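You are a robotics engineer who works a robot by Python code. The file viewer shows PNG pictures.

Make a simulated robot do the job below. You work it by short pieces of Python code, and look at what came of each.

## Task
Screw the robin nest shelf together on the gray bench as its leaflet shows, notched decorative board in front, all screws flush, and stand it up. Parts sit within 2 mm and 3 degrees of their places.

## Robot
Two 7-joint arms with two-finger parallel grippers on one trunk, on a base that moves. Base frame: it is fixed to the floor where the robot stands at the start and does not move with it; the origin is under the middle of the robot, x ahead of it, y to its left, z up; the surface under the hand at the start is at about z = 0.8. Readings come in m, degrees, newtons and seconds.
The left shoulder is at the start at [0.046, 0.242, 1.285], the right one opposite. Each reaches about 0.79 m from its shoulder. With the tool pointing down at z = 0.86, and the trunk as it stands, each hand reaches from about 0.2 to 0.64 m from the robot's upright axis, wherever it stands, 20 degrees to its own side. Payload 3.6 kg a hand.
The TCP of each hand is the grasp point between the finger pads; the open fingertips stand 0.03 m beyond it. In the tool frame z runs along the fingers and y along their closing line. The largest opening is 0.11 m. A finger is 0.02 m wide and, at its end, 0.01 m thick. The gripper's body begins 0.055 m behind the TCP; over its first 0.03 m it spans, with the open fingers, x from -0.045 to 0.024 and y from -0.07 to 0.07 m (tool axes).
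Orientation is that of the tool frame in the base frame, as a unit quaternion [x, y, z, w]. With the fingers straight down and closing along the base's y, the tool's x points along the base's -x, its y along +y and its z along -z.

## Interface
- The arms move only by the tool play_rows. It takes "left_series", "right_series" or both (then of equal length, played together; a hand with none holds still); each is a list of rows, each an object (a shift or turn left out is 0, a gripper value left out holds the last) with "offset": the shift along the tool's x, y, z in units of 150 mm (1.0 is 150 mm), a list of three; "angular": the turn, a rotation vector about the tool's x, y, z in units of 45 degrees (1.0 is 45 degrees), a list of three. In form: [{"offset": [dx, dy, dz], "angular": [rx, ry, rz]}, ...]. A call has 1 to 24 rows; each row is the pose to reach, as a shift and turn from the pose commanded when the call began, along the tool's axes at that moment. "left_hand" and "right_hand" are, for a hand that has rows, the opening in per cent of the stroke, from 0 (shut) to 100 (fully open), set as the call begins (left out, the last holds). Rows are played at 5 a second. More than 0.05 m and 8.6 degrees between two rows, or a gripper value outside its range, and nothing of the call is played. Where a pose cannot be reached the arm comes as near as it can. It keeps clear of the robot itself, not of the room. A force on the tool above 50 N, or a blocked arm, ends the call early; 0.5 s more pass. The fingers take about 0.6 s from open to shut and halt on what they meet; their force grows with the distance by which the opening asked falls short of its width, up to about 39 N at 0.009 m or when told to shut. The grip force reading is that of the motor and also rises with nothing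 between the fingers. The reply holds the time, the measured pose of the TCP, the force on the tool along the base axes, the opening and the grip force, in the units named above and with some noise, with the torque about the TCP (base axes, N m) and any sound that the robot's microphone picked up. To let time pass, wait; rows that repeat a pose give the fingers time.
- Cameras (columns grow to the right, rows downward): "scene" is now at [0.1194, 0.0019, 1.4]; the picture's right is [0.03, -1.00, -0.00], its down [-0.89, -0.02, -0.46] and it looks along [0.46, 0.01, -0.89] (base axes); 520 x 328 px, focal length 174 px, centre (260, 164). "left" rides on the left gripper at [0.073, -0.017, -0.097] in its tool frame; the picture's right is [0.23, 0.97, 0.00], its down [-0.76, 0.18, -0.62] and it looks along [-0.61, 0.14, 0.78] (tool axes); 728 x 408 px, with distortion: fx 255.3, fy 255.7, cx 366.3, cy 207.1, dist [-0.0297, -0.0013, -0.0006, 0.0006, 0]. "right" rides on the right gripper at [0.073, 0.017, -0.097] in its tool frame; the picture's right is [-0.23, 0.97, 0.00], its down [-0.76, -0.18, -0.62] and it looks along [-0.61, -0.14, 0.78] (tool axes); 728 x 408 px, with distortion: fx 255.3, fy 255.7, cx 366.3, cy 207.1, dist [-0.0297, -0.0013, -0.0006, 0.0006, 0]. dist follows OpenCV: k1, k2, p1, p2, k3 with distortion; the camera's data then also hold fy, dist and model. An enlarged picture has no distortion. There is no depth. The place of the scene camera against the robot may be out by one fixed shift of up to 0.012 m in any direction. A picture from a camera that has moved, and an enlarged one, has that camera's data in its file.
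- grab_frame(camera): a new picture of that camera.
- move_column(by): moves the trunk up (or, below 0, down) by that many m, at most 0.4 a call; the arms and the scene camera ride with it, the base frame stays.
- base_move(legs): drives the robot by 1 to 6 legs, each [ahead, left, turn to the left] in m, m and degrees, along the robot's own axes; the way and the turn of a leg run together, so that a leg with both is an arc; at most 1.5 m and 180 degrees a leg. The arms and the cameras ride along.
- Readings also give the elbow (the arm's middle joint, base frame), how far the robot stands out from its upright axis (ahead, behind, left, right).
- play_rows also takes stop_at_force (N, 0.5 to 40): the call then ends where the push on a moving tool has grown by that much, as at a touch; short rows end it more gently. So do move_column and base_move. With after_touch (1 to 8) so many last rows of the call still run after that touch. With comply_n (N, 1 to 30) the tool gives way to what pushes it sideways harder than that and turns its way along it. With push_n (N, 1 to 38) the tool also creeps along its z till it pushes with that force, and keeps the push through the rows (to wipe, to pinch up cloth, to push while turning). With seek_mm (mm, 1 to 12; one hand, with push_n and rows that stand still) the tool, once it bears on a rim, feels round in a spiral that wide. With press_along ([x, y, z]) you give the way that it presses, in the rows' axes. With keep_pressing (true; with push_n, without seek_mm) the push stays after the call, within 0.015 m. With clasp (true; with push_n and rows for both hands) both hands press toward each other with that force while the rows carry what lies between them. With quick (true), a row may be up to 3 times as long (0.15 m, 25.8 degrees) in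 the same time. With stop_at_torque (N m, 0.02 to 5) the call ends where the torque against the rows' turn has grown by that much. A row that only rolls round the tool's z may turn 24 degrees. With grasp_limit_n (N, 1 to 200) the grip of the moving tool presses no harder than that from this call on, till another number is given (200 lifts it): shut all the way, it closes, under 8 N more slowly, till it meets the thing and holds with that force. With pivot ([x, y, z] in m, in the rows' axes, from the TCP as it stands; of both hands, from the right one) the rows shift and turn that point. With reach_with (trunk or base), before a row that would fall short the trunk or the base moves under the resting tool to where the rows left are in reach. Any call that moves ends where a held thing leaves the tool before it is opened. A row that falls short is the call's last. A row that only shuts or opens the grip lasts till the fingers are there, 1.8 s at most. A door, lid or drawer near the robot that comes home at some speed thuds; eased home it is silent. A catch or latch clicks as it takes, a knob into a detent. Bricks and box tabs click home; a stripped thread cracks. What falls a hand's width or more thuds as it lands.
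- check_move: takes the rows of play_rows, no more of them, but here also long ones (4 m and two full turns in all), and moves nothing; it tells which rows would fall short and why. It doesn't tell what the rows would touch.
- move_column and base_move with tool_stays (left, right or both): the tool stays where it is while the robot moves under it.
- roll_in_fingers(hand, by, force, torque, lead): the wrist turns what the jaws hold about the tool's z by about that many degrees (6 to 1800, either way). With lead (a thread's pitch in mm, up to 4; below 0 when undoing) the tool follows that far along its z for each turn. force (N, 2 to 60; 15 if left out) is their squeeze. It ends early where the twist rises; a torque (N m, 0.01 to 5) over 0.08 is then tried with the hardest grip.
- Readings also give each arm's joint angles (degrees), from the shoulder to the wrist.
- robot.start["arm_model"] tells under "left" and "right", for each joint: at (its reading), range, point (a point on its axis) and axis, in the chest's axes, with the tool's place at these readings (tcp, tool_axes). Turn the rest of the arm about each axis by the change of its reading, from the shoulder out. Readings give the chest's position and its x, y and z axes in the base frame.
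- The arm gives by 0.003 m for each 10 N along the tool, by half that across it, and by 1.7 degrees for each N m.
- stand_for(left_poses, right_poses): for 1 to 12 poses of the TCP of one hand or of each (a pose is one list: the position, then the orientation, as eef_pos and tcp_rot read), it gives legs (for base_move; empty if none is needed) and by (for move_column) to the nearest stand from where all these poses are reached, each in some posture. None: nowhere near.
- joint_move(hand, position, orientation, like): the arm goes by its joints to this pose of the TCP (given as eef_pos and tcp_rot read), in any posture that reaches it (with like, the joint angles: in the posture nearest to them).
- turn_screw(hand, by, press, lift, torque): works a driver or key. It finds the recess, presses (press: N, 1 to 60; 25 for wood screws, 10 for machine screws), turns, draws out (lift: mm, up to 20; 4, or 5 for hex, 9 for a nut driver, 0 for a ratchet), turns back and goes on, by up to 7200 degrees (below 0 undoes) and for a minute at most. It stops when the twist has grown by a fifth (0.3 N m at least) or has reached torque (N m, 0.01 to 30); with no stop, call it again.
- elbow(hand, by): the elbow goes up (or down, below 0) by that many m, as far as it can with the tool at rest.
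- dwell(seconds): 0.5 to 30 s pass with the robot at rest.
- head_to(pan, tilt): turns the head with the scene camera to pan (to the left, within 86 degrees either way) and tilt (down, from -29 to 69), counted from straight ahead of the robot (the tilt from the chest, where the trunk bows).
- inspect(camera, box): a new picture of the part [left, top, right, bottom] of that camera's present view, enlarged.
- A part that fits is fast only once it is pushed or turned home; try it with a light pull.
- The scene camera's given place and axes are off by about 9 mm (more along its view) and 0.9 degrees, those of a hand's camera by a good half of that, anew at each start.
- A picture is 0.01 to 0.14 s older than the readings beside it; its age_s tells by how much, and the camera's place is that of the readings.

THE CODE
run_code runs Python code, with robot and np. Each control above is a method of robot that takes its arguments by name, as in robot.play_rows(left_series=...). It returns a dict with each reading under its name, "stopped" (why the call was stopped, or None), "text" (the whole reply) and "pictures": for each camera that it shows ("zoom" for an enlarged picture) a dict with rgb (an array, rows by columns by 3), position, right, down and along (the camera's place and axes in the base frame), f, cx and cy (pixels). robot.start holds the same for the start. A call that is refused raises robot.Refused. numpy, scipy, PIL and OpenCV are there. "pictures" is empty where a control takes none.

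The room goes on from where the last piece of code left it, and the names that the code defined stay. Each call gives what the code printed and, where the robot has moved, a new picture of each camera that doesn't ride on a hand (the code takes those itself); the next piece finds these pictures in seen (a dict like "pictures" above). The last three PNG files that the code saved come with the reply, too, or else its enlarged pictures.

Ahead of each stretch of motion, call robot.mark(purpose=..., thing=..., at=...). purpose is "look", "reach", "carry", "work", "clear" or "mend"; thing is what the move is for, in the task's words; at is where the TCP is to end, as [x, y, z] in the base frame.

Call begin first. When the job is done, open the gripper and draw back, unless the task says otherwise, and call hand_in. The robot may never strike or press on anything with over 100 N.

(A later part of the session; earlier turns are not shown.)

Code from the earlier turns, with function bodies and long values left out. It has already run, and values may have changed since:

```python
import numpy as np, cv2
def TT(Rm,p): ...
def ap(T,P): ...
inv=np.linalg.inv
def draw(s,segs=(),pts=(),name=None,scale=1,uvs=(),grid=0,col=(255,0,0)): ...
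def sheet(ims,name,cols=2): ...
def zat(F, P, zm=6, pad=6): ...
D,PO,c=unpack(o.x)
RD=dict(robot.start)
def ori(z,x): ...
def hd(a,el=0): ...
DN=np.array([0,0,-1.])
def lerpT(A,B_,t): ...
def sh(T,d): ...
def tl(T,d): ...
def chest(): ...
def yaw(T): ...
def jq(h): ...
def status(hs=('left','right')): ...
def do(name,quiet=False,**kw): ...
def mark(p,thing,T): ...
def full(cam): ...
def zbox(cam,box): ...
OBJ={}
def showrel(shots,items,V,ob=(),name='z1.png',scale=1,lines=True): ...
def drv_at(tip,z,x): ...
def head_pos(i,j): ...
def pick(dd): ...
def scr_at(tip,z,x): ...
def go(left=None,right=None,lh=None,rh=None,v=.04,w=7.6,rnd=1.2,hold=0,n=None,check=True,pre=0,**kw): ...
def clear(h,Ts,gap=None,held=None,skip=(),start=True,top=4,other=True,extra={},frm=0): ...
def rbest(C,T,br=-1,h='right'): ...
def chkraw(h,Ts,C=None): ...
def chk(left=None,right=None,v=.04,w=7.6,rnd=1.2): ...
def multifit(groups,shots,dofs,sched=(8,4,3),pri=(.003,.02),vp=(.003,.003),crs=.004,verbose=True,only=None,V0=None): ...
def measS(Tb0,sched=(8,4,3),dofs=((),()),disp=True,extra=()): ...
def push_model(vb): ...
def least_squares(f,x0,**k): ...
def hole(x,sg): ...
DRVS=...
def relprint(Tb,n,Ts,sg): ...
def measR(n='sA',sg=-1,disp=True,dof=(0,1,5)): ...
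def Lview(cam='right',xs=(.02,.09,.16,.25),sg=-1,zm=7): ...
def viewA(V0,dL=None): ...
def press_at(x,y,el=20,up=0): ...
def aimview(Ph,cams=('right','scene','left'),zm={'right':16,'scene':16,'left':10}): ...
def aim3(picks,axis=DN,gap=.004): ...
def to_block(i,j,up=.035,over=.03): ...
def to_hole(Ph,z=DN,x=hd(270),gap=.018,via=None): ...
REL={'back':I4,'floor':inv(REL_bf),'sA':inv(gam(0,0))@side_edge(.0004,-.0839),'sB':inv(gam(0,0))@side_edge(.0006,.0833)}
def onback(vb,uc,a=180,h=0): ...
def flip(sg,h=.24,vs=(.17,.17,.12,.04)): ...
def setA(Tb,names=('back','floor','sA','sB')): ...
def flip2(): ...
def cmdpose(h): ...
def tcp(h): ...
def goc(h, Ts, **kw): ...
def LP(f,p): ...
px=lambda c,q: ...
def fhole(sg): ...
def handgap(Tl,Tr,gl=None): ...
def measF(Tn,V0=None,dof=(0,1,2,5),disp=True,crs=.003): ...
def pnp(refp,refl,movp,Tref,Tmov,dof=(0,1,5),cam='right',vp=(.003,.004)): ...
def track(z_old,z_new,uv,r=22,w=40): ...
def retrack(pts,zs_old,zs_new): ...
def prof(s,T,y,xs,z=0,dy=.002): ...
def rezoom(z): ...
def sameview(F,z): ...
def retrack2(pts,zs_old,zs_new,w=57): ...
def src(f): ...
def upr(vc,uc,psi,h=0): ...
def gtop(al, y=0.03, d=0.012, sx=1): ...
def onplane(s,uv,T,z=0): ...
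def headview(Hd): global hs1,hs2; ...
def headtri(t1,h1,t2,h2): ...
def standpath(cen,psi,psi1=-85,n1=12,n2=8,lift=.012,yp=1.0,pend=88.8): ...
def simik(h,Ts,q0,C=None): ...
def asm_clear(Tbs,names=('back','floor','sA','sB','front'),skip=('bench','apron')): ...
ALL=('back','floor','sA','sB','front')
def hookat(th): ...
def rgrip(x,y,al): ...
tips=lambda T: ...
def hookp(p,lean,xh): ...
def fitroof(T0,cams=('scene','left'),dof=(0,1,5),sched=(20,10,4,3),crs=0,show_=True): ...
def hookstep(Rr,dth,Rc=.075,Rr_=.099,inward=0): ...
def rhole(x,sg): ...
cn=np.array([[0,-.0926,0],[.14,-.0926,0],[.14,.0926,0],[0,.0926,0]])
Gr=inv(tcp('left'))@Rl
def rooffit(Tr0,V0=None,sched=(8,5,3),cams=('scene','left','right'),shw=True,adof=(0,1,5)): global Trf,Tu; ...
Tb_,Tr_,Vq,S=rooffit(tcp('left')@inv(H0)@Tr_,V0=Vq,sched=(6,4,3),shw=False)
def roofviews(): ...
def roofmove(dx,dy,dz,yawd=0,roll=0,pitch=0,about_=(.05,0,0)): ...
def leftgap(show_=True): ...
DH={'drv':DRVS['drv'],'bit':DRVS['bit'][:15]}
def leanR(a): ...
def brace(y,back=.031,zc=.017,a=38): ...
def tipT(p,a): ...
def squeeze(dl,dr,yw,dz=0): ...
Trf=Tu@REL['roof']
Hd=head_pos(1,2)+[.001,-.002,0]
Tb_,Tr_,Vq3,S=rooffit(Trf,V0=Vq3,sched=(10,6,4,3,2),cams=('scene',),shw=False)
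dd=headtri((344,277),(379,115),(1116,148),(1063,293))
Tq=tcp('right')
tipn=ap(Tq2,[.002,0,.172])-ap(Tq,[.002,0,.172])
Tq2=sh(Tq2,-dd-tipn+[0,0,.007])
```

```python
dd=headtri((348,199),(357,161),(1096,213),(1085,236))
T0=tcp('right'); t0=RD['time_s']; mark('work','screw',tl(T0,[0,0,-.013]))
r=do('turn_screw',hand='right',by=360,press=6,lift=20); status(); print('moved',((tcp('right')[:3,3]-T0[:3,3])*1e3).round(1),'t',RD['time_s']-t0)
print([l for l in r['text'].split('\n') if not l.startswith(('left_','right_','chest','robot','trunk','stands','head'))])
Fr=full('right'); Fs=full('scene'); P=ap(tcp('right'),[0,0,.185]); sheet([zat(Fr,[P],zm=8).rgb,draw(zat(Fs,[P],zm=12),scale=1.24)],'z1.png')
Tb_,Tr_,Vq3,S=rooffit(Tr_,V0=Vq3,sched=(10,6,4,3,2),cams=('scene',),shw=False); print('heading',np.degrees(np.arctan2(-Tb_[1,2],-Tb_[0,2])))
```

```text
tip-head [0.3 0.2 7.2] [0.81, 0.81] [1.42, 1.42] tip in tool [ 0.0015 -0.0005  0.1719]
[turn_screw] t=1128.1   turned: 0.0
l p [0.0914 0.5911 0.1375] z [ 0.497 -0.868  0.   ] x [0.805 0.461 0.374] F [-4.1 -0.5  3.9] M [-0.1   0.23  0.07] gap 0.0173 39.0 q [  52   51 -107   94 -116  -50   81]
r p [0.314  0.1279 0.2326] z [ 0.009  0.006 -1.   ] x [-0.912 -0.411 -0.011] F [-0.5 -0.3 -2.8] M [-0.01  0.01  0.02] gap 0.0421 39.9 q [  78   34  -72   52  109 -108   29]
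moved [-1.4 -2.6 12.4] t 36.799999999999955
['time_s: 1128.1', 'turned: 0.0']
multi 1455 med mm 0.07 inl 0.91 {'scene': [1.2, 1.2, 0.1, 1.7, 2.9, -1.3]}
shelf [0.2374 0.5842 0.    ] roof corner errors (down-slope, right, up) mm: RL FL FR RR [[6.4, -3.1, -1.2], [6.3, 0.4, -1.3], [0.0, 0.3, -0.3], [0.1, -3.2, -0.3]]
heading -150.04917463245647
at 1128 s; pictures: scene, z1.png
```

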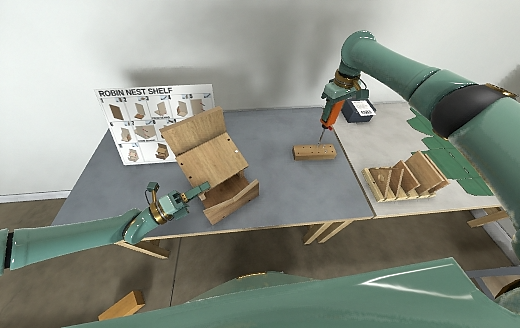

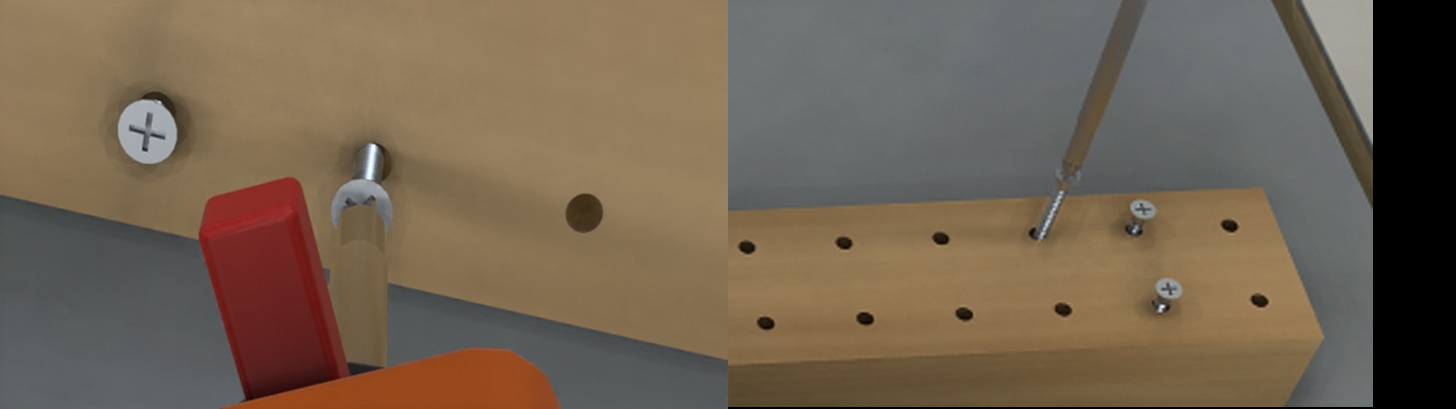

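```python
Fs=full('scene'); Fl=full('left')
s=zat(Fs,ap(Trf,np.r_[cn,cn+[0,0,.03]]),zm=5)
SS=[s,zat(Fs,[ap(Trf,[.005,-.09,.01])],zm=14),zat(Fs,[ap(Trf,[.125,-.08,.01])],zm=10),Fl]
showrel(SS,[(n,Tb_@REL[n]) for n in ALL]+[('roof',Tr_)],dict(Vq,**{}) if False else {**Vq,**Vq3})
print((inv(Tr_)@tcp('left')).round(4)); print(inv(Gr).round(4))
print('roof heading',yaw(Tr_))
```

```text
[[-0.9994  0.0031  0.0358  0.1233]
 [ 0.0358  0.004   0.9993 -0.08  ]
 [ 0.0029  1.     -0.0041  0.0095]
 [ 0.      0.      0.      1.    ]]
[[-1.      0.0048  0.0011  0.1263]
 [ 0.0011  0.0001  1.     -0.0763]
 [ 0.0048  1.     -0.0001  0.009 ]
 [ 0.      0.      0.      1.    ]]
roof heading -147.95193892980623
at 1128 s; pictures: z1.png
```

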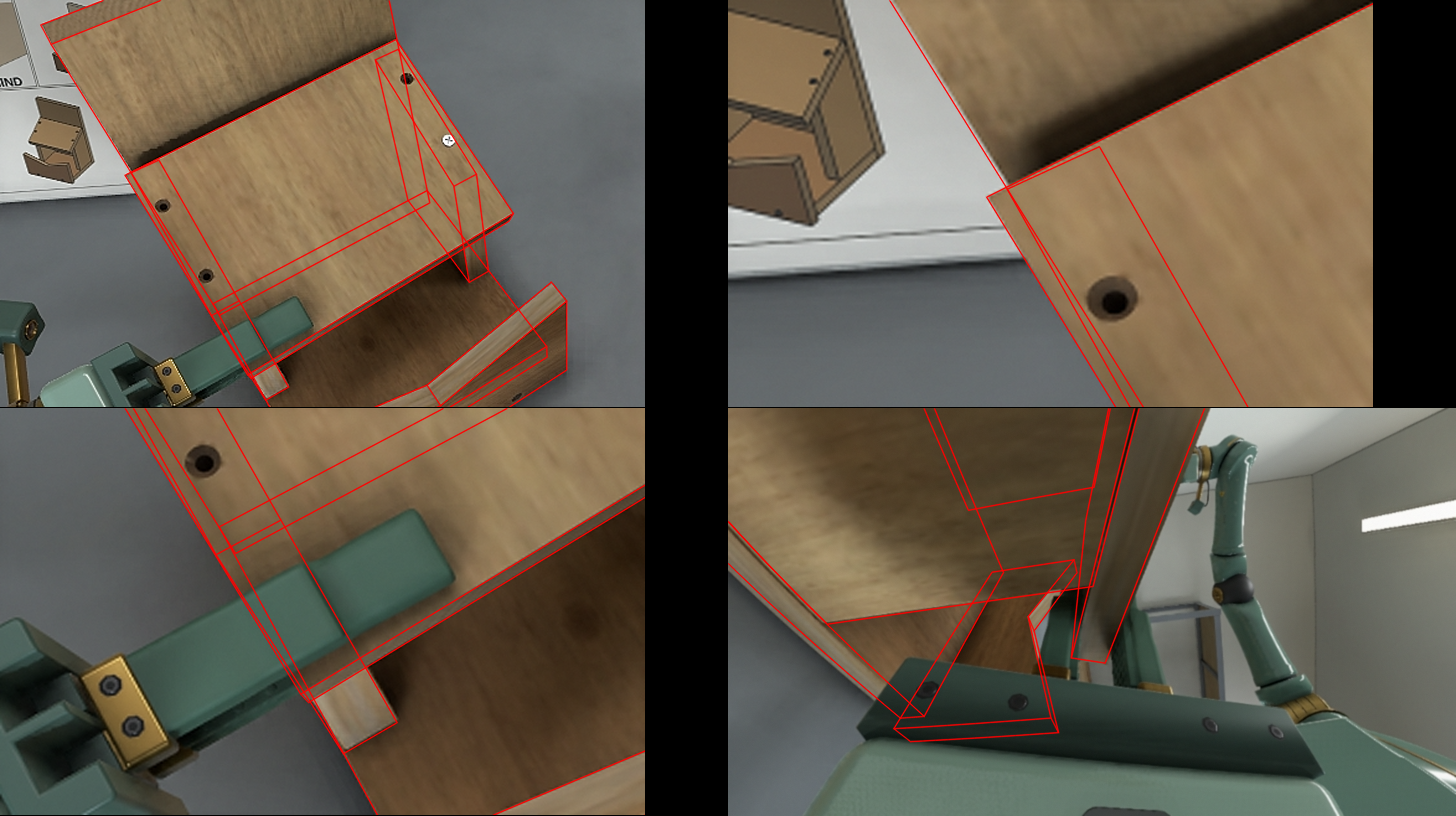

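```python
Tu=Tb_.copy(); setA(Tu,ALL); Trf=Tu@REL['roof']; ds=Trf[:3,0]; nr=Trf[:3,2]; rt=Trf[:3,1]; OBJ['roof']=Tr_
fc=ap(inv(Trf)@OBJ['front'],[[D['nH'],D['nW']/2,0],[D['nH'],-D['nW']/2,0]]); print('front board inner top corners in roof frame',(fc*1e3).round(1))
rf=ap(inv(Trf)@Tr_,[[.1401,-.0926,0],[.1401,-.08,0],[.1401,-.0926,.0174]]); print((rf*1e3).round(1))
def wedge(x,ytip,z=-.001,sx=1): return Trf@TT(ori([0,1,0],[0,0,sx]),[x,ytip-.03,z])
H=tcp('left'); print('tcp in shelf roof frame',((inv(Trf)@H)[:3,3]*1e3).round(1))
for sx in (1,-1):
    Wg=wedge(.1675,-.079,sx=sx); Wp=wedge(.1675,-.111,sx=sx)
    l1=tl(H,[0,0,-.035]); l2=tl(H,[0,0,-.068]); l3=lerpT(l2,Wp,.55); l3=sh(l3,-rt*.012)
    PL=[l1,l2,l3,Wp]
    Q=simik('left',[H]+PL+[Wg],jq('left')); print(sx,Q.min(0).round(0),Q.max(0).round(0),Q[-1].round(0),np.abs(Q[:,5]).min().round(0))
    print(chk(PL+[Wg])[:200]); clear('left',PL,gap=.03,frm=.15,top=5); clear('left',[Wp,Wg],gap=.01,start=False,top=5)
Ph=rhole(.0773,-1)
for xv in (-ds,rt,hd(-15)):
    Thh=scr_at(Ph+nr*.03,-nr,xv); print(rbest(chest(),Thh),handgap(wedge(.1645,-.079),drv_at(Ph,-nr,xv),.03)); print(chkraw('right',[sh(tcp('right'),[0,0,.15]),sh(Thh,nr*.03),Thh,drv_at(Ph,-nr,xv)])[:200])
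```

```text
front board inner top corners in roof frame [[ 188.9 -100.2   -5.6]
 [ 188.6   97.7   -4.6]]
[[146.4 -90.9  -1.3]
 [146.  -78.3  -1.3]
 [146.4 -91.   16.1]]
tcp in shelf roof frame [129.1 -78.9   8.3]
1 [  38.   51. -110.   93. -126.  -59.   -7.] [  52.   60.  -97.   95. -116.  -51.   87.] [  39.   54.  -97.   94. -125.  -51.   -7.] 51.0
every row is in reach
clear l ['fing-front 11@1.00', 'fing-roof 20@1.00', 'fing-sA 24@0.17', 'fing-sA1 28@0.17', 'body-bench 58@1.00']
clear l ['fing-front 4@0.75', 'fing-roof 6@0.50', 'fing-sA 38@0.75', 'fing-sA1 46@0.75', 'body-bench 53@0.75']
-1 [  52.   51. -119.   93. -120.  -63.   82.] [  53.   60. -107.   95. -108.  -51.  169.] [  53.   51. -118.   94. -108.  -60.  166.] 51.0
every row is in reach
clear l ['fing-front 11@0.98', 'cam-bench 12@0.96', 'fing-roof 20@0.98', 'fing-sA 26@0.17', 'fing-sA1 30@0.17']
clear l ['fing-front 4@0.75', 'fing-roof 6@0.50', 'cam-bench 10@0.50', 'fing-sA 38@0.75', 'fing-sA1 46@0.75']
[107, -3, -90, 104, 112, -99, -68] m20 [(58, 'fing', 'bit'), (85, 'body', 'bit'), (90, 'fing', 'chuck')]
right hand would fall short: row 2, 3, 4 (row 2: joint 5, 7 at its end (1 is at the shoulder); short by 0.122 m and 40.0 degrees; another posture of the arm reaches the last pose; with reach_with the 
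[107, -3, -90, 103, 112, -99, 21] m20 [(60, 'fing', 'bit'), (83, 'body', 'bit'), (90, 'fing', 'chuck')]
every row is in reach
[107, -3, -90, 104, 112, -99, -21] m20 [(58, 'fing', 'bit'), (83, 'body', 'bit'), (90, 'fing', 'chuck')]
every row is in reach
at 1128 s; pictures: scene
```

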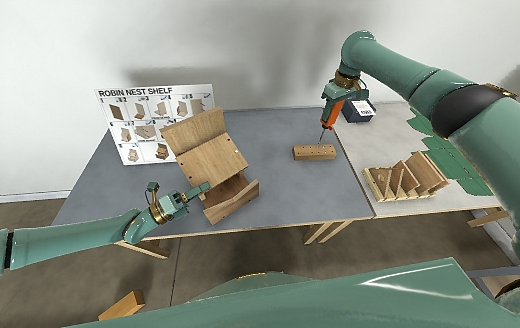

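```python
Wg=wedge(.1675,-.077); Wp=wedge(.1675,-.112)
l1=tl(H,[0,0,-.035]); l2=tl(H,[0,0,-.068]); l3=sh(lerpT(l2,Wp,.55),-rt*.012)
Tr0=tcp('right'); xv=hd(5); Thh=scr_at(Ph+nr*.025,-nr,xv)
r1=sh(Tr0,[0,0,.04]); r2=TT(ori(hd(15,-85),hd(-115)),[.27,.22,.37]); r3=scr_at(ap(Trf,[.08,.08,.085]),-nr*.9+DN*.1,hd(-55)); r4=scr_at(Ph+nr*.05+rt*.03,-nr,hd(-5))
PRr=[r2,r3,r4,Thh]
d=clear('right',[r1]+PRr,held=DRVS,top=4,frm=.12); assert d>.012
mark('clear','roof',l2)
go(left=[l1,l2],right=[r1],lh=27,pre=2,v=.025)
mark('mend','roof',Wg)
go(left=[l3,Wp],right=PRr,lh=9,v=.035); status()
Tb_,Tr_,Vq3,S=rooffit(Tr_,V0=Vq3,sched=(10,6,4,3,2),cams=('scene',),shw=False)
Fl=full('left'); Fr=full('right'); Fs=full('scene'); Pw=ap(Trf,[.165,-.095,0])
sheet([Fl.rgb,Fr.rgb,zat(Fl,[Pw],zm=2.5).rgb,draw(zat(Fs,[Pw],zm=9),scale=1.24)],'z1.png')
```

```text
clear r ['bit-roof 24@1.00', 'bit-left1 37@1.00', 'bit-sA1 40@1.00', 'bit-sA 46@1.00']
l p [0.0295 0.6298 0.1159] z [ 0.503 -0.864  0.002] x [-0.318 -0.183  0.93 ] F [ 0.1 -0.2  0. ] M [ 0.01 -0.02  0.01] gap 0.0101 0.1 q [  37   58  -96   95 -127  -55   -5]
r p [0.0517 0.5766 0.3788] z [ 0.316  0.183 -0.931] x [0.945 0.025 0.326] F [-0.   0.8 -3.8] M [0.03 0.02 0.04] gap 0.0421 39.3 q [  82   -8  -70  103  113 -138  -29]
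multi 709 med mm 0.06 inl 0.89 {'scene': [1.1, 0.3, 0.4, 0.0, 2.3, -1.3]}
shelf [0.2372 0.5846 0.    ] roof corner errors (down-slope, right, up) mm: RL FL FR RR [[5.8, -2.8, -1.1], [5.7, 0.5, -0.9], [-0.3, 0.4, -0.8], [-0.2, -2.9, -0.9]]
at 1137 s; pictures: scene, z1.png
```

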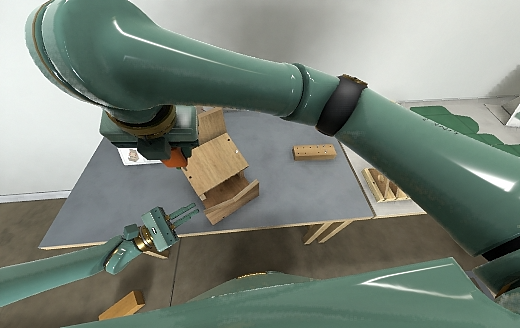

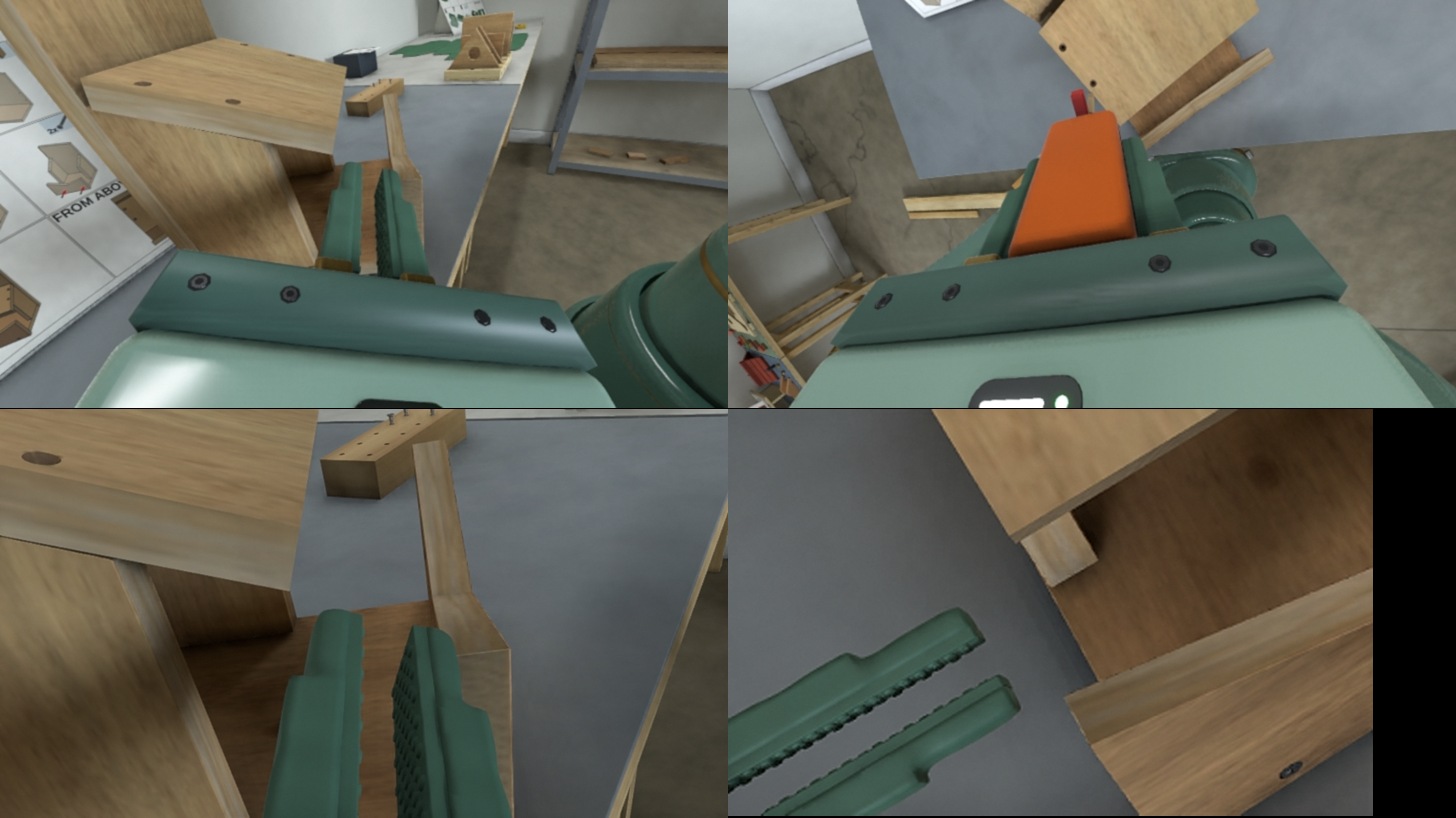

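```python
Pt=ap(tcp('right'),[.003,0,.208]); Pb=ap(tcp('right'),[.002,0,.172])
print('left: tip',Fl.proj(Pt),'bit',Fl.proj(Pb),'hole',Fl.proj(Ph),'rear hole',Fl.proj(rhole(.0275,-1)))
print('tip in roof',(ap(inv(Trf),Pt)*1e3).round(1))
sheet([zat(Fl,[Pt,Ph],zm=3).rgb,zat(Fr,[Pt,Ph],zm=8).rgb,draw(zat(Fs,[Pt,Ph],zm=6),scale=1.24)],'z1.png')
```

```text
left: tip [222.1657  60.7619] bit [216.3307 -22.2125] hole [227.6053 101.2692] rear hole [141.526   83.2836]
tip in roof [ 77.  -85.   39.8]
at 1137 s; pictures: z1.png
```

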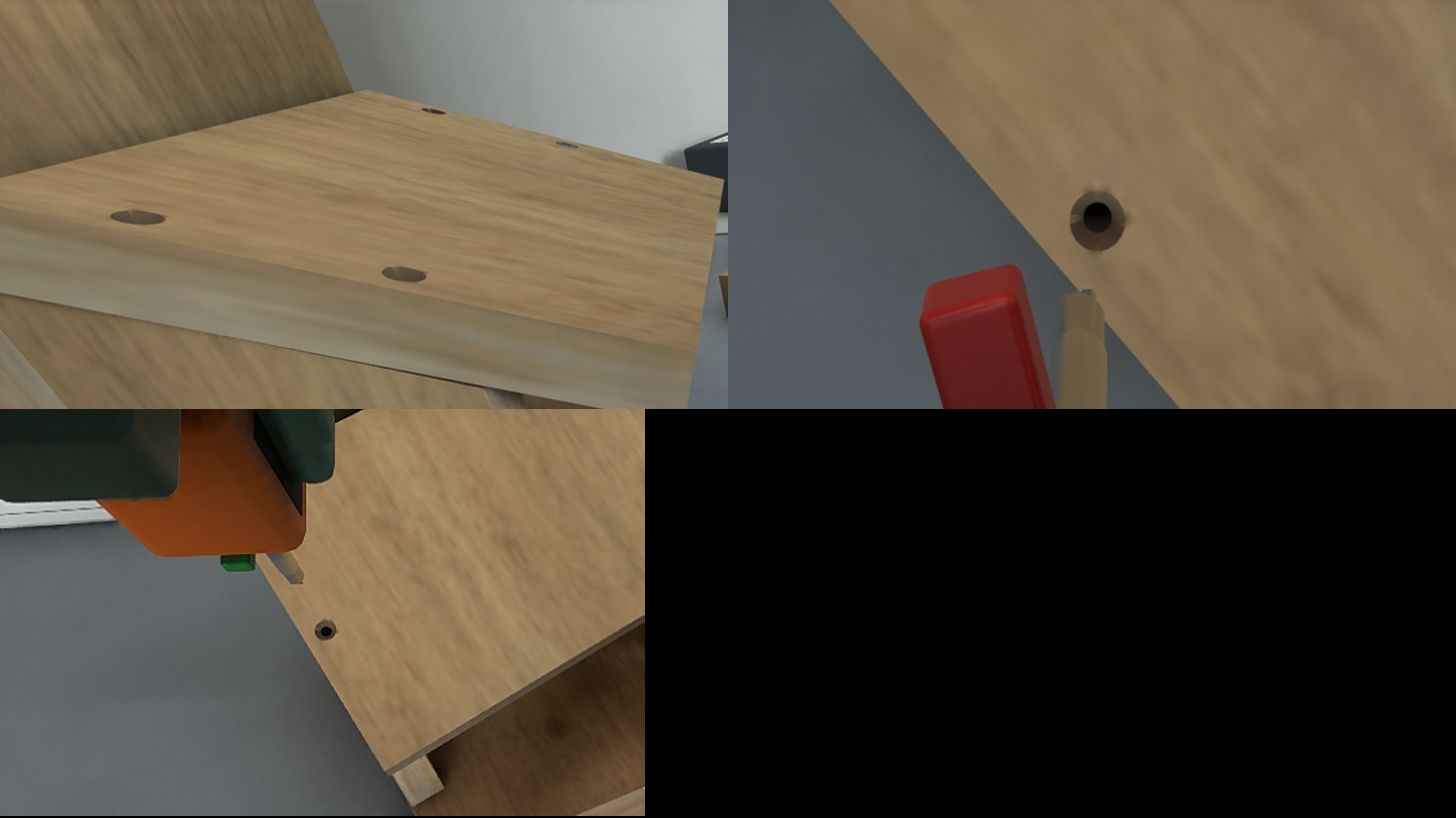

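```python
a=zbox('scene',[285,132,345,170]); b=zbox('scene',[215,110,375,225]); c=zbox('left',[335,70,425,120]); d_=zbox('right',[380,0,728,200])
sheet([draw(a,scale=1.24),draw(b,scale=1.24),c.rgb,d_.rgb],'z1.png')
```

```text
at 1137 s; pictures: z1.png
```

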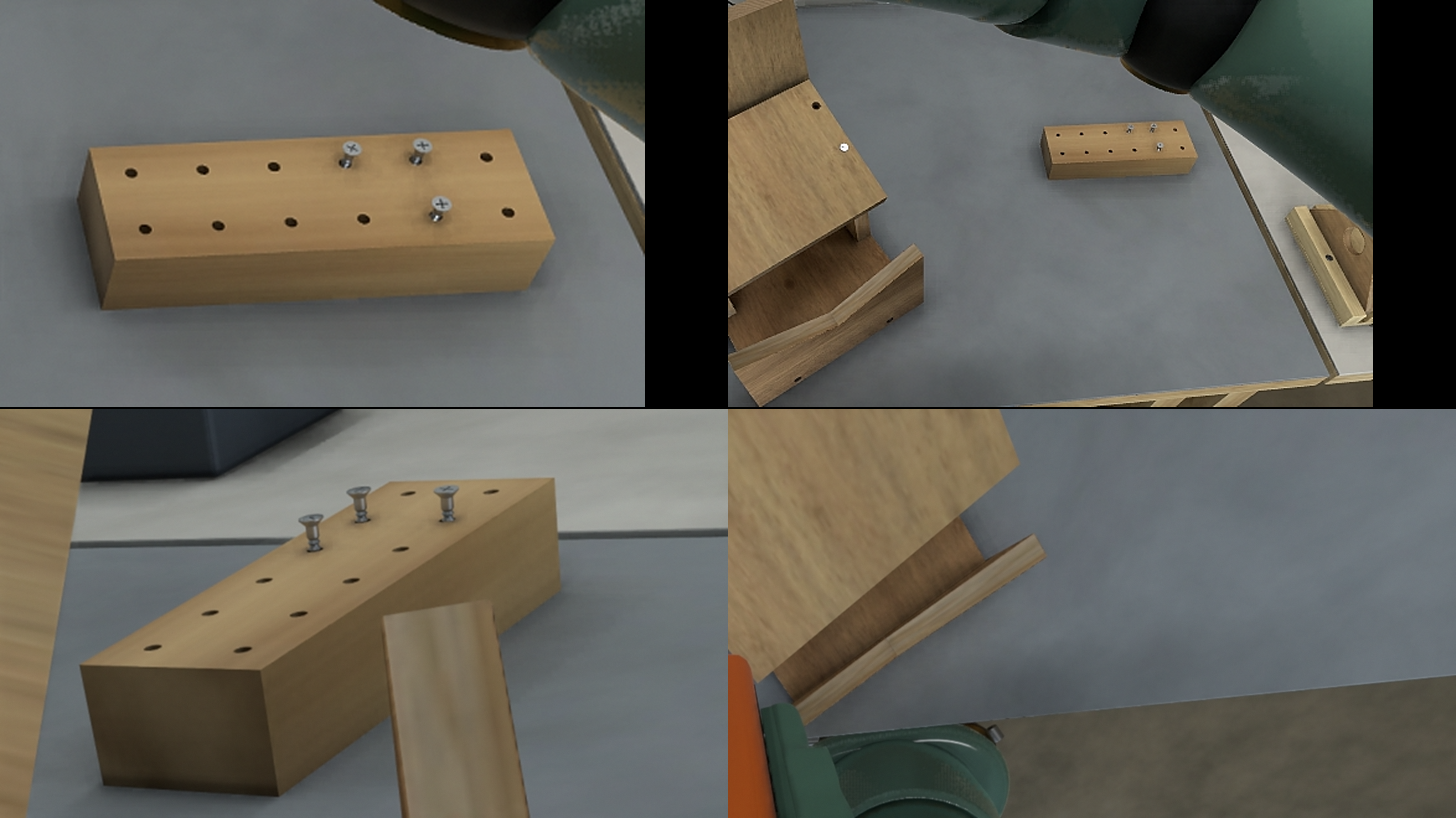

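```python
Tb_,Tr_,Vq3,S=rooffit(Tr_,V0=Vq3,sched=(10,6,4,3,2),cams=('scene','left'),shw=False)
print(Vq3)
# the hand's true place against the shelf, from its own camera
A=[(n,Tb_@REL[n]) for n in ALL]+[('roof',Tr_)]; SL=[s for s in S if s.cam=='left']
G,ob,Vl=multifit([A],SL,[(0,1,2,3,4,5)],crs=0,sched=(10,6,4,3),vp=(1e-5,1e-5),pri=(.004,.005)); TbL=G[0][0][1]
print('tcp in roof frame (own camera)',((inv(TbL@REL['roof'])@tcp('left'))[:3,3]*1e3).round(1),'by readings',((inv(Tb_@REL['roof'])@tcp('left'))[:3,3]*1e3).round(1))
showrel(SL[:4],G[0],Vl)
```

```text
multi 2099 med mm 0.07 inl 0.92 {'left': [-0.0, -0.1, 2.2, -3.9, 1.1, -1.0], 'scene': [0.9, 1.2, 0.4, 1.3, 1.2, -0.1]}
shelf [0.2375 0.5854 0.    ] roof corner errors (down-slope, right, up) mm: RL FL FR RR [[6.3, -3.0, 0.1], [6.2, 0.6, 0.2], [-0.2, 0.5, -0.5], [-0.2, -3.1, -0.5]]
{('left', 1, b'}\xe8\x82\xfa\x969\x9d\xbf\x1f\xf4lV}\xae\xe6?g\xb8\x01\x9f\x1fF\xc8?'): array([-0.    , -0.0001,  0.0022, -0.0039,  0.0011, -0.001 ]), ('scene', 1, b'\x8a<I\xbaf\xf2\xc5\xbf\x0b$(~\x8c\xb9\xdb?E\xf5\xd6\xc0V\t\xe4?'): array([ 0.0009,  0.0012,  0.0004,  0.0013,  0.0012, -0.0001])}
multi 1102 med mm 0.09 inl 0.93 {'left': [0.0, 0.0, 0.0, -0.0, 0.0, -0.0]}
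tcp in roof frame (own camera) [ 170.7 -140.2   -0.2] by readings [ 170.1 -141.7    1.4]
at 1137 s; pictures: z1.png
```

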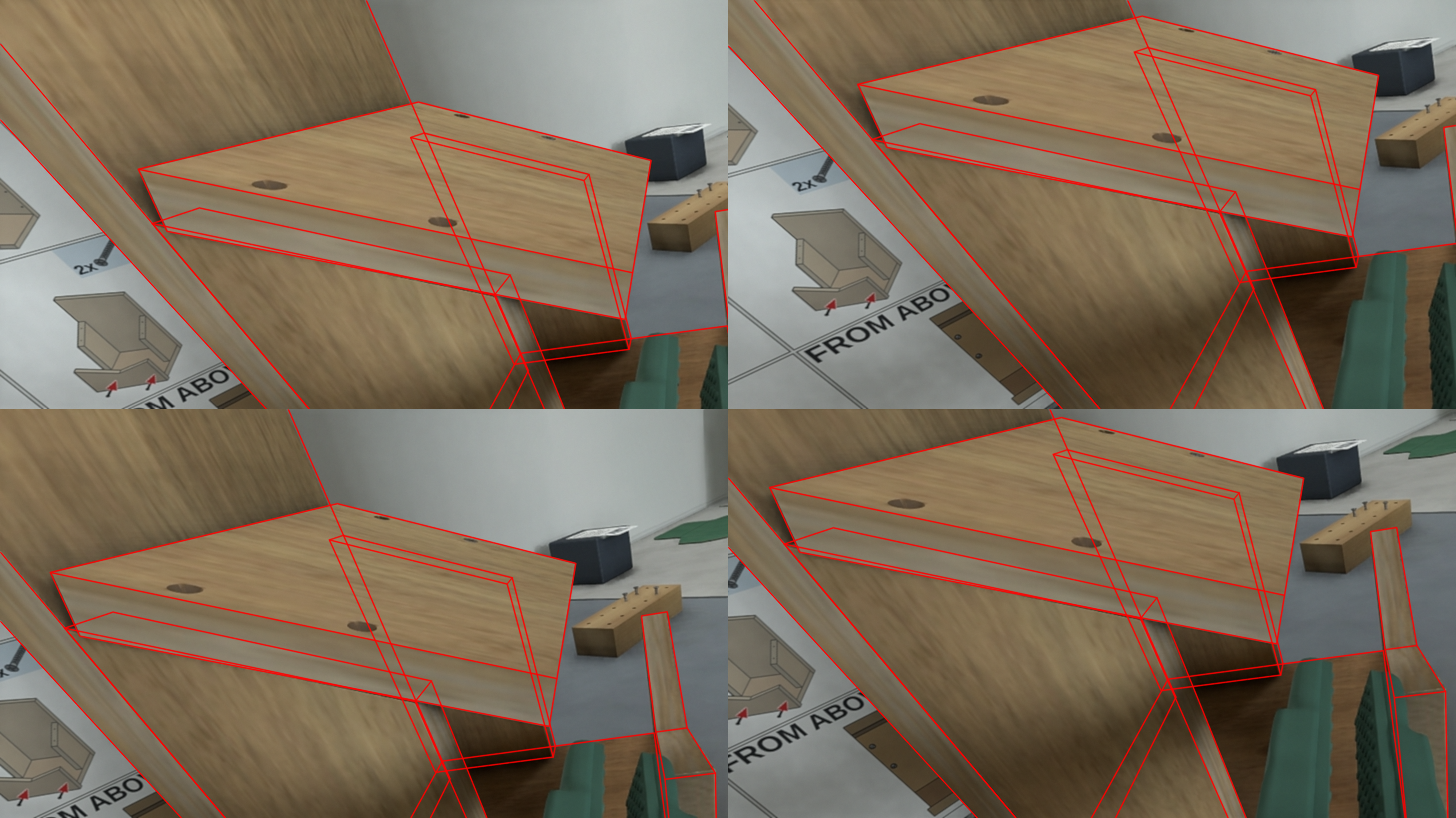

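```python
Tu=Tb_.copy(); setA(Tu,ALL); Trf=Tu@REL['roof']; ds=Trf[:3,0]; nr=Trf[:3,2]; rt=Trf[:3,1]; OBJ['roof']=Tr_
H=tcp('left'); w_a=sh(H,-ds*.0032+rt*.006-nr*.0008); w_b=sh(H,-ds*.0032+rt*.033-nr*.0008)
mark('mend','roof',w_b)
go(left=[w_a,w_b],v=.008,check=False,stop_at_force=4); status(['left'])
def wview():
    Fl=full('left'); Fr=full('right'); Fs=full('scene')
    sheet([zat(Fl,[Pw],zm=2.5).rgb,draw(zat(Fs,[Pw],zm=9),scale=1.24),zat(Fl,[ap(Trf,[.005,-.0926,.005])],zm=5).rgb,zat(Fr,[ap(Trf,[.005,-.085,.01])],zm=8).rgb],'z1.png')
wview()
```

```text
l p [0.0483 0.6007 0.1158] z [ 0.499 -0.866  0.001] x [-0.318 -0.182  0.93 ] F [-0.3  0.1 -0.2] M [0.02 0.04 0.05] gap 0.0101 0.0 q [  38   54  -95   94 -126  -50   -7]
at 1139 s; pictures: scene, z1.png
```

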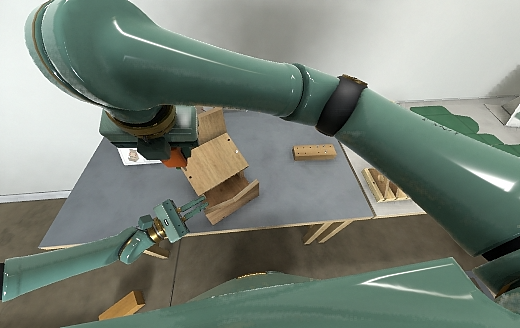

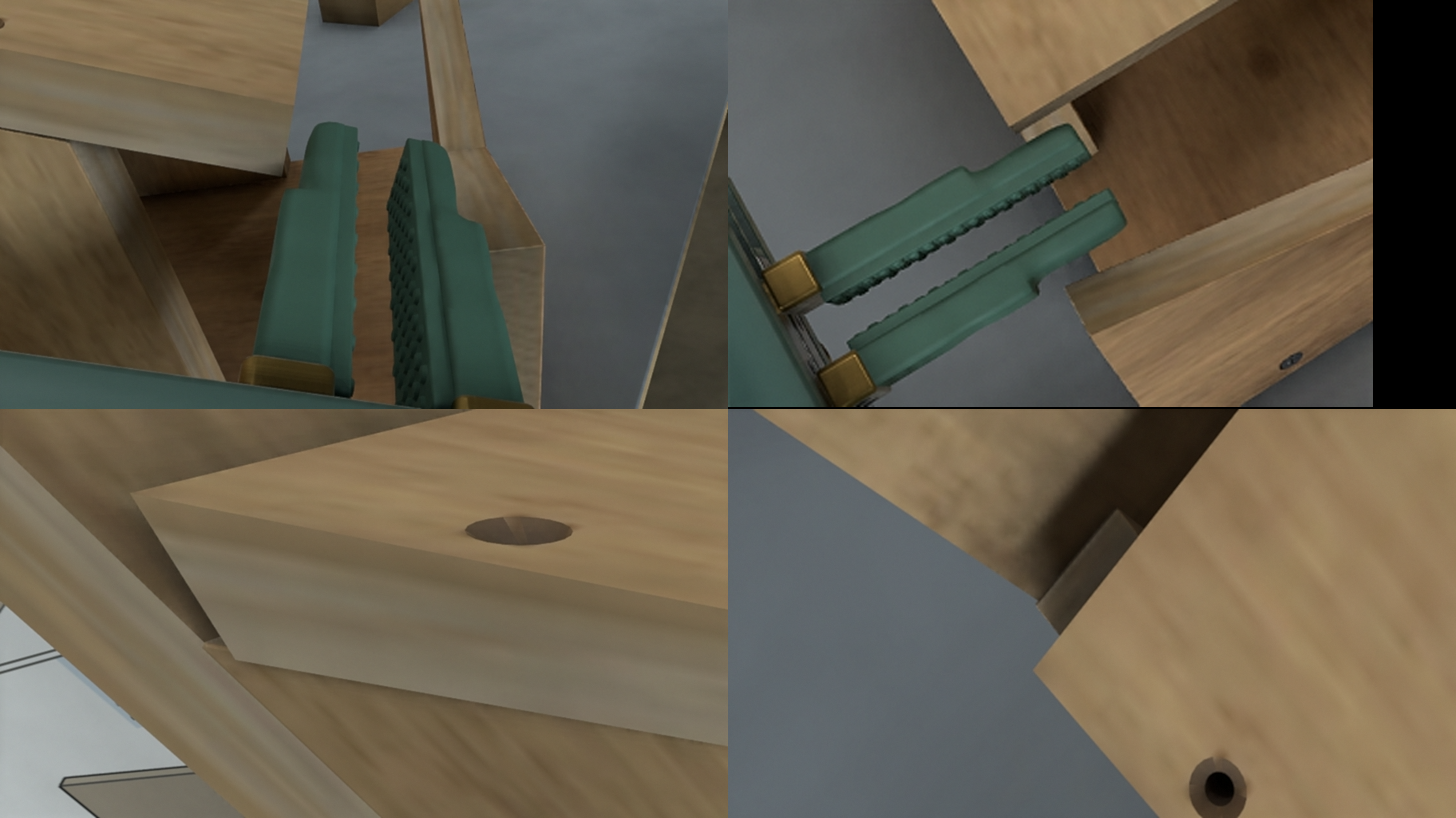

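```python
def spread(pc,dx):
    T=sh(tcp('left'),ds*dx*1e-3); mark('mend','roof',T)
    go(left=[T],lh=pc,v=.002,n=2,hold=3,check=False); status(['left'])
spread(20,-.3)
spread(24,-1.8)
Tb_,Tr_,Vq3,S=rooffit(lerpT(Tr_,Trf,.6),V0=Vq3,sched=(20,10,6,4,3),cams=('scene','left'),shw=False)
wview()
```

```text
l p [0.0483 0.6017 0.1167] z [ 0.499 -0.867  0.005] x [-0.325 -0.181  0.928] F [-1.5 -1.  -1.3] M [ 0.02  0.04 -0.02] gap 0.0222 0.1 q [  38   54  -95   94 -126  -50   -7]
l p [0.0492 0.6041 0.1155] z [ 0.499 -0.867  0.005] x [-0.324 -0.182  0.929] F [-2.6  1.1 -2.3] M [ 0.02 -0.04  0.02] gap 0.0246 0.1 q [  38   54  -95   94 -126  -51   -6]
multi 994 med mm 0.11 inl 0.88 {'left': [-0.0, -1.6, 1.1, -3.8, -1.9, -2.1], 'scene': [-0.2, 1.0, 0.7, 0.2, 3.3, 1.8]}
shelf [0.2378 0.5857 0.    ] roof corner errors (down-slope, right, up) mm: RL FL FR RR [[4.3, -2.2, 0.1], [4.2, 0.4, 0.4], [-0.6, 0.4, -0.8], [-0.6, -2.3, -1.2]]
at 1142 s; pictures: scene, z1.png
```

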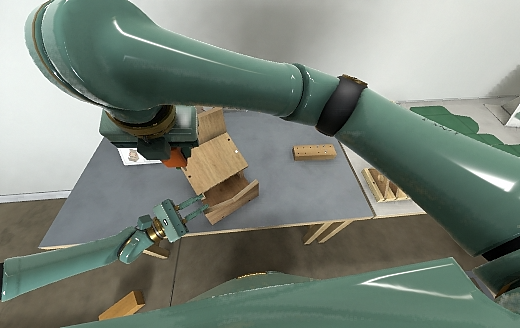

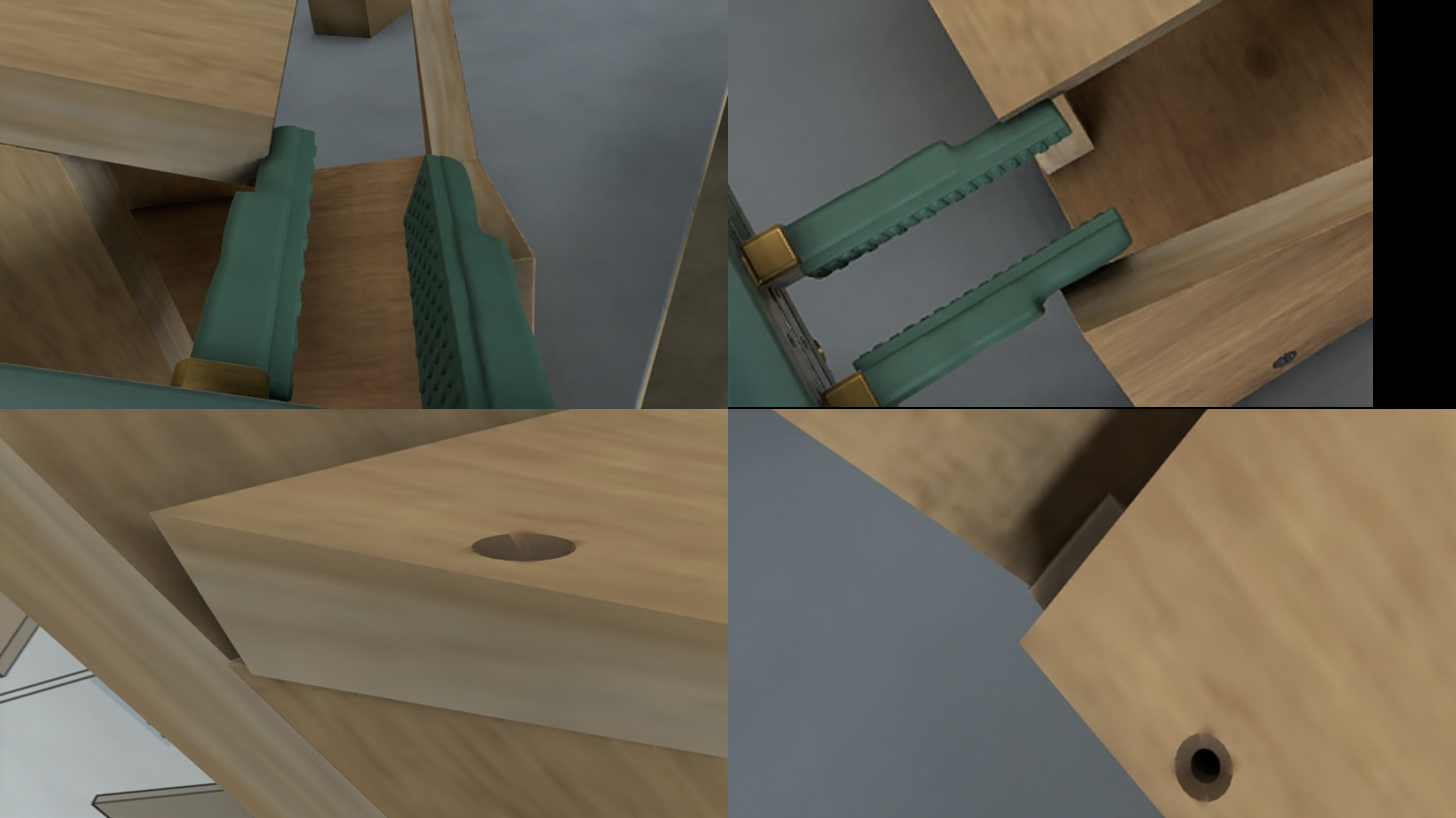

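```python
spread(28.3,-1.5)
Tb_,Tr_,Vq3,S=rooffit(lerpT(Tr_,Trf,.8),V0=Vq3,sched=(20,10,6,4,3),cams=('scene','left'),shw=False)
wview()
```

```text
l p [0.0507 0.605  0.1173] z [ 0.504 -0.864  0.011] x [-0.328 -0.18   0.927] F [-3.8  1.3  1.9] M [-0.12 -0.1   0.17] gap 0.0294 0.0 q [  38   54  -95   94 -126  -51   -6]
multi 1011 med mm 0.10 inl 0.90 {'left': [1.0, 0.0, 2.1, -0.6, -2.4, -3.1], 'scene': [-0.8, 0.6, -0.5, -0.1, 4.7, 0.8]}
shelf [0.2378 0.5852 0.    ] roof corner errors (down-slope, right, up) mm: RL FL FR RR [[-0.1, -0.4, -0.2], [-0.1, -0.1, 0.4], [-0.6, -0.1, 0.0], [-0.6, -0.4, -0.5]]
at 1143 s; pictures: scene, z1.png
```

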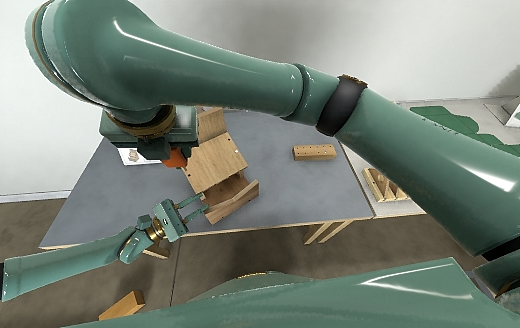

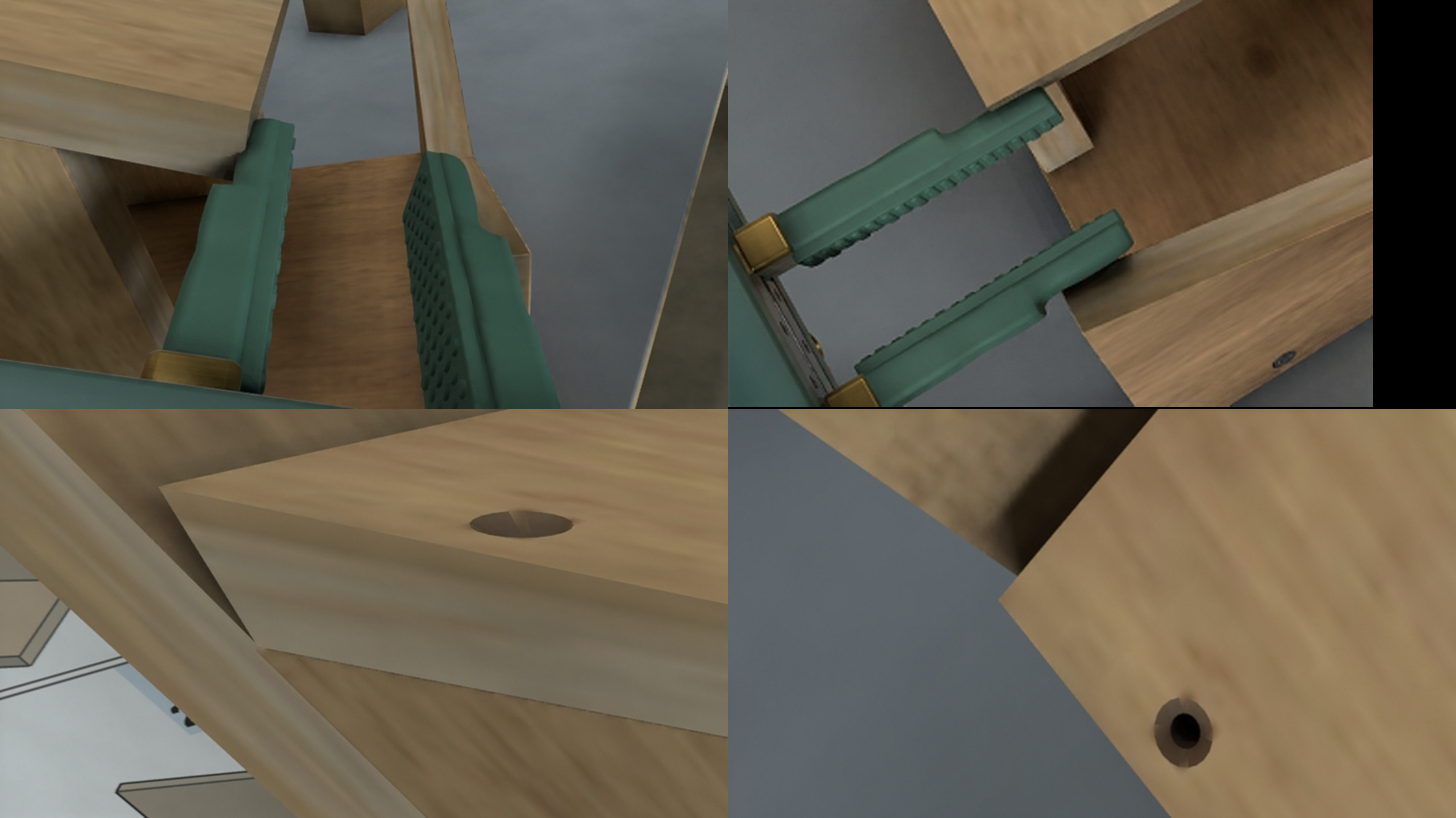

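```python
Tu=Tb_.copy(); setA(Tu,ALL); Trf=Tu@REL['roof']; ds=Trf[:3,0]; nr=Trf[:3,2]; rt=Trf[:3,1]; OBJ['roof']=Trf
TIPD=np.array([.0016,-.0002,.172]); STIP=np.array([.0028,0,.2085])
def roof_to_block(i,j,up=.03):
    Hd=head_pos(i,j)+[.001,-.002,0]; Tp=drv_at(Hd+[0,0,.022],DN,hd(270)); T=tcp('right')
    w=tl(T,[0,0,-up]); tipw=ap(inv(Trf)@w,TIPD)
    m=lerpT(w,Tp,.45); pm=ap(Trf,[max(tipw[0],.05),.14,.06]); m[:3,3]=pm-m[:3,:3]@TIPD
    path=([w] if up else [])+[m,sh(Tp,[-.005,.02,.05]),Tp]
    d=clear('right',path,held=DH,top=3,frm=.1); assert d>.012
    mark('reach','screw',Tp); go(right=path,v=.04); status(); return Hd
Hd=roof_to_block(0,1,up=0); headview(Hd)
Tb_,Tr_,Vq3,S=rooffit(Trf,V0=Vq3,sched=(10,6,4,3),cams=('scene','left'),shw=False)
```

```text
clear r ['bit-block 32@1.00', 'bit-roof 47@0.29', 'bit-sB1 64@0.29']
l p [0.0518 0.6052 0.1167] z [ 0.502 -0.865  0.009] x [-0.327 -0.181  0.928] F [-2.4  2.8  1. ] M [-0.   -0.03  0.09] gap 0.0306 0.1 q [  38   54  -95   94 -126  -51   -6]
r p [0.2871 0.0994 0.2392] z [ 0.009 -0.    -1.   ] x [ 0.006 -1.     0.   ] F [-0.7 -0.7 -3.2] M [-0.01 -0.03 -0.02] gap 0.0421 39.3 q [  70   40  -58   64  106 -117  -31]
pred [318. 249.] [403. 169.] [1113.  181.] [1073.  284.]
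multi 2350 med mm 0.10 inl 0.86 {'left': [0.2, -0.3, 1.1, -2.0, 0.8, -3.3], 'scene': [0.5, 2.4, 1.1, 2.3, 1.7, 1.1]}
shelf [0.238  0.5859 0.    ] roof corner errors (down-slope, right, up) mm: RL FL FR RR [[-0.6, 0.1, -0.5], [-0.6, 0.0, 0.0], [-0.3, 0.0, -0.5], [-0.3, 0.1, -1.0]]
at 1147 s; pictures: scene, z1.png
```

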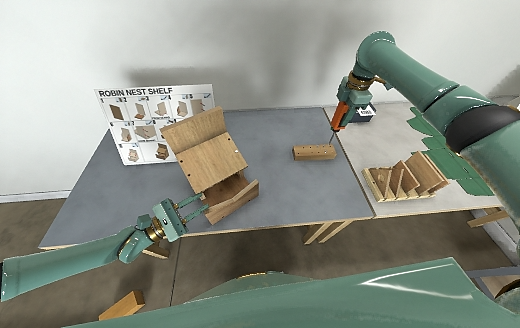

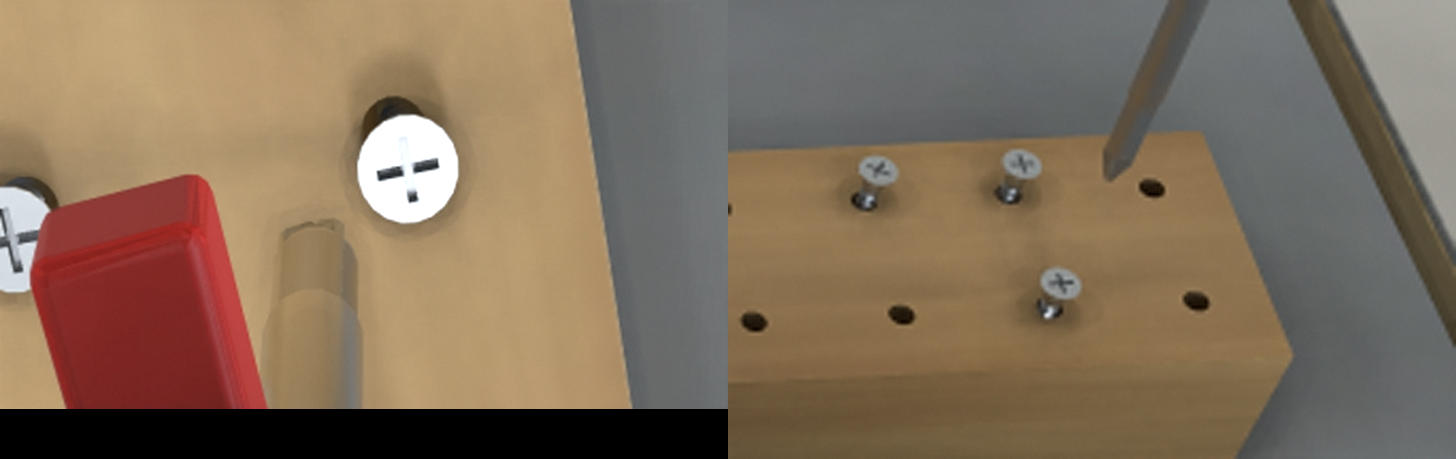

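```python
dd=headtri((317,242),(408,168),(1109,181),(1061,283))
def over_head(dd,gap=.007):
    Tq=tcp('right'); Tq2=TT(ori(DN,hd(270)),Tq[:3,3]); tipn=ap(Tq2,TIPD)-ap(Tq,TIPD)
    Tq2=sh(Tq2,-dd-tipn+[0,0,gap]); mark('reach','screw',Tq2)
    go(right=[Tq2],v=.008,n=4,check=False); status(['right']); headview(Hd)
over_head(dd)
```

```text
tip-head [ 5.5 -2.8 24.6] [0.41, 0.41] [1.08, 1.08] tip in tool [ 0.0016 -0.0005  0.1728]
r p [0.2823 0.1026 0.2206] z [-0.002  0.002 -1.   ] x [-0.002 -1.    -0.002] F [-0.2  0.7 -3.3] M [0.01 0.01 0.01] gap 0.0421 39.3 q [  68   40  -58   64  104 -115  -32]
pred [374. 228.] [355. 184.] [1095.  226.] [1094.  240.]
at 1148 s; pictures: scene, z1.png
```

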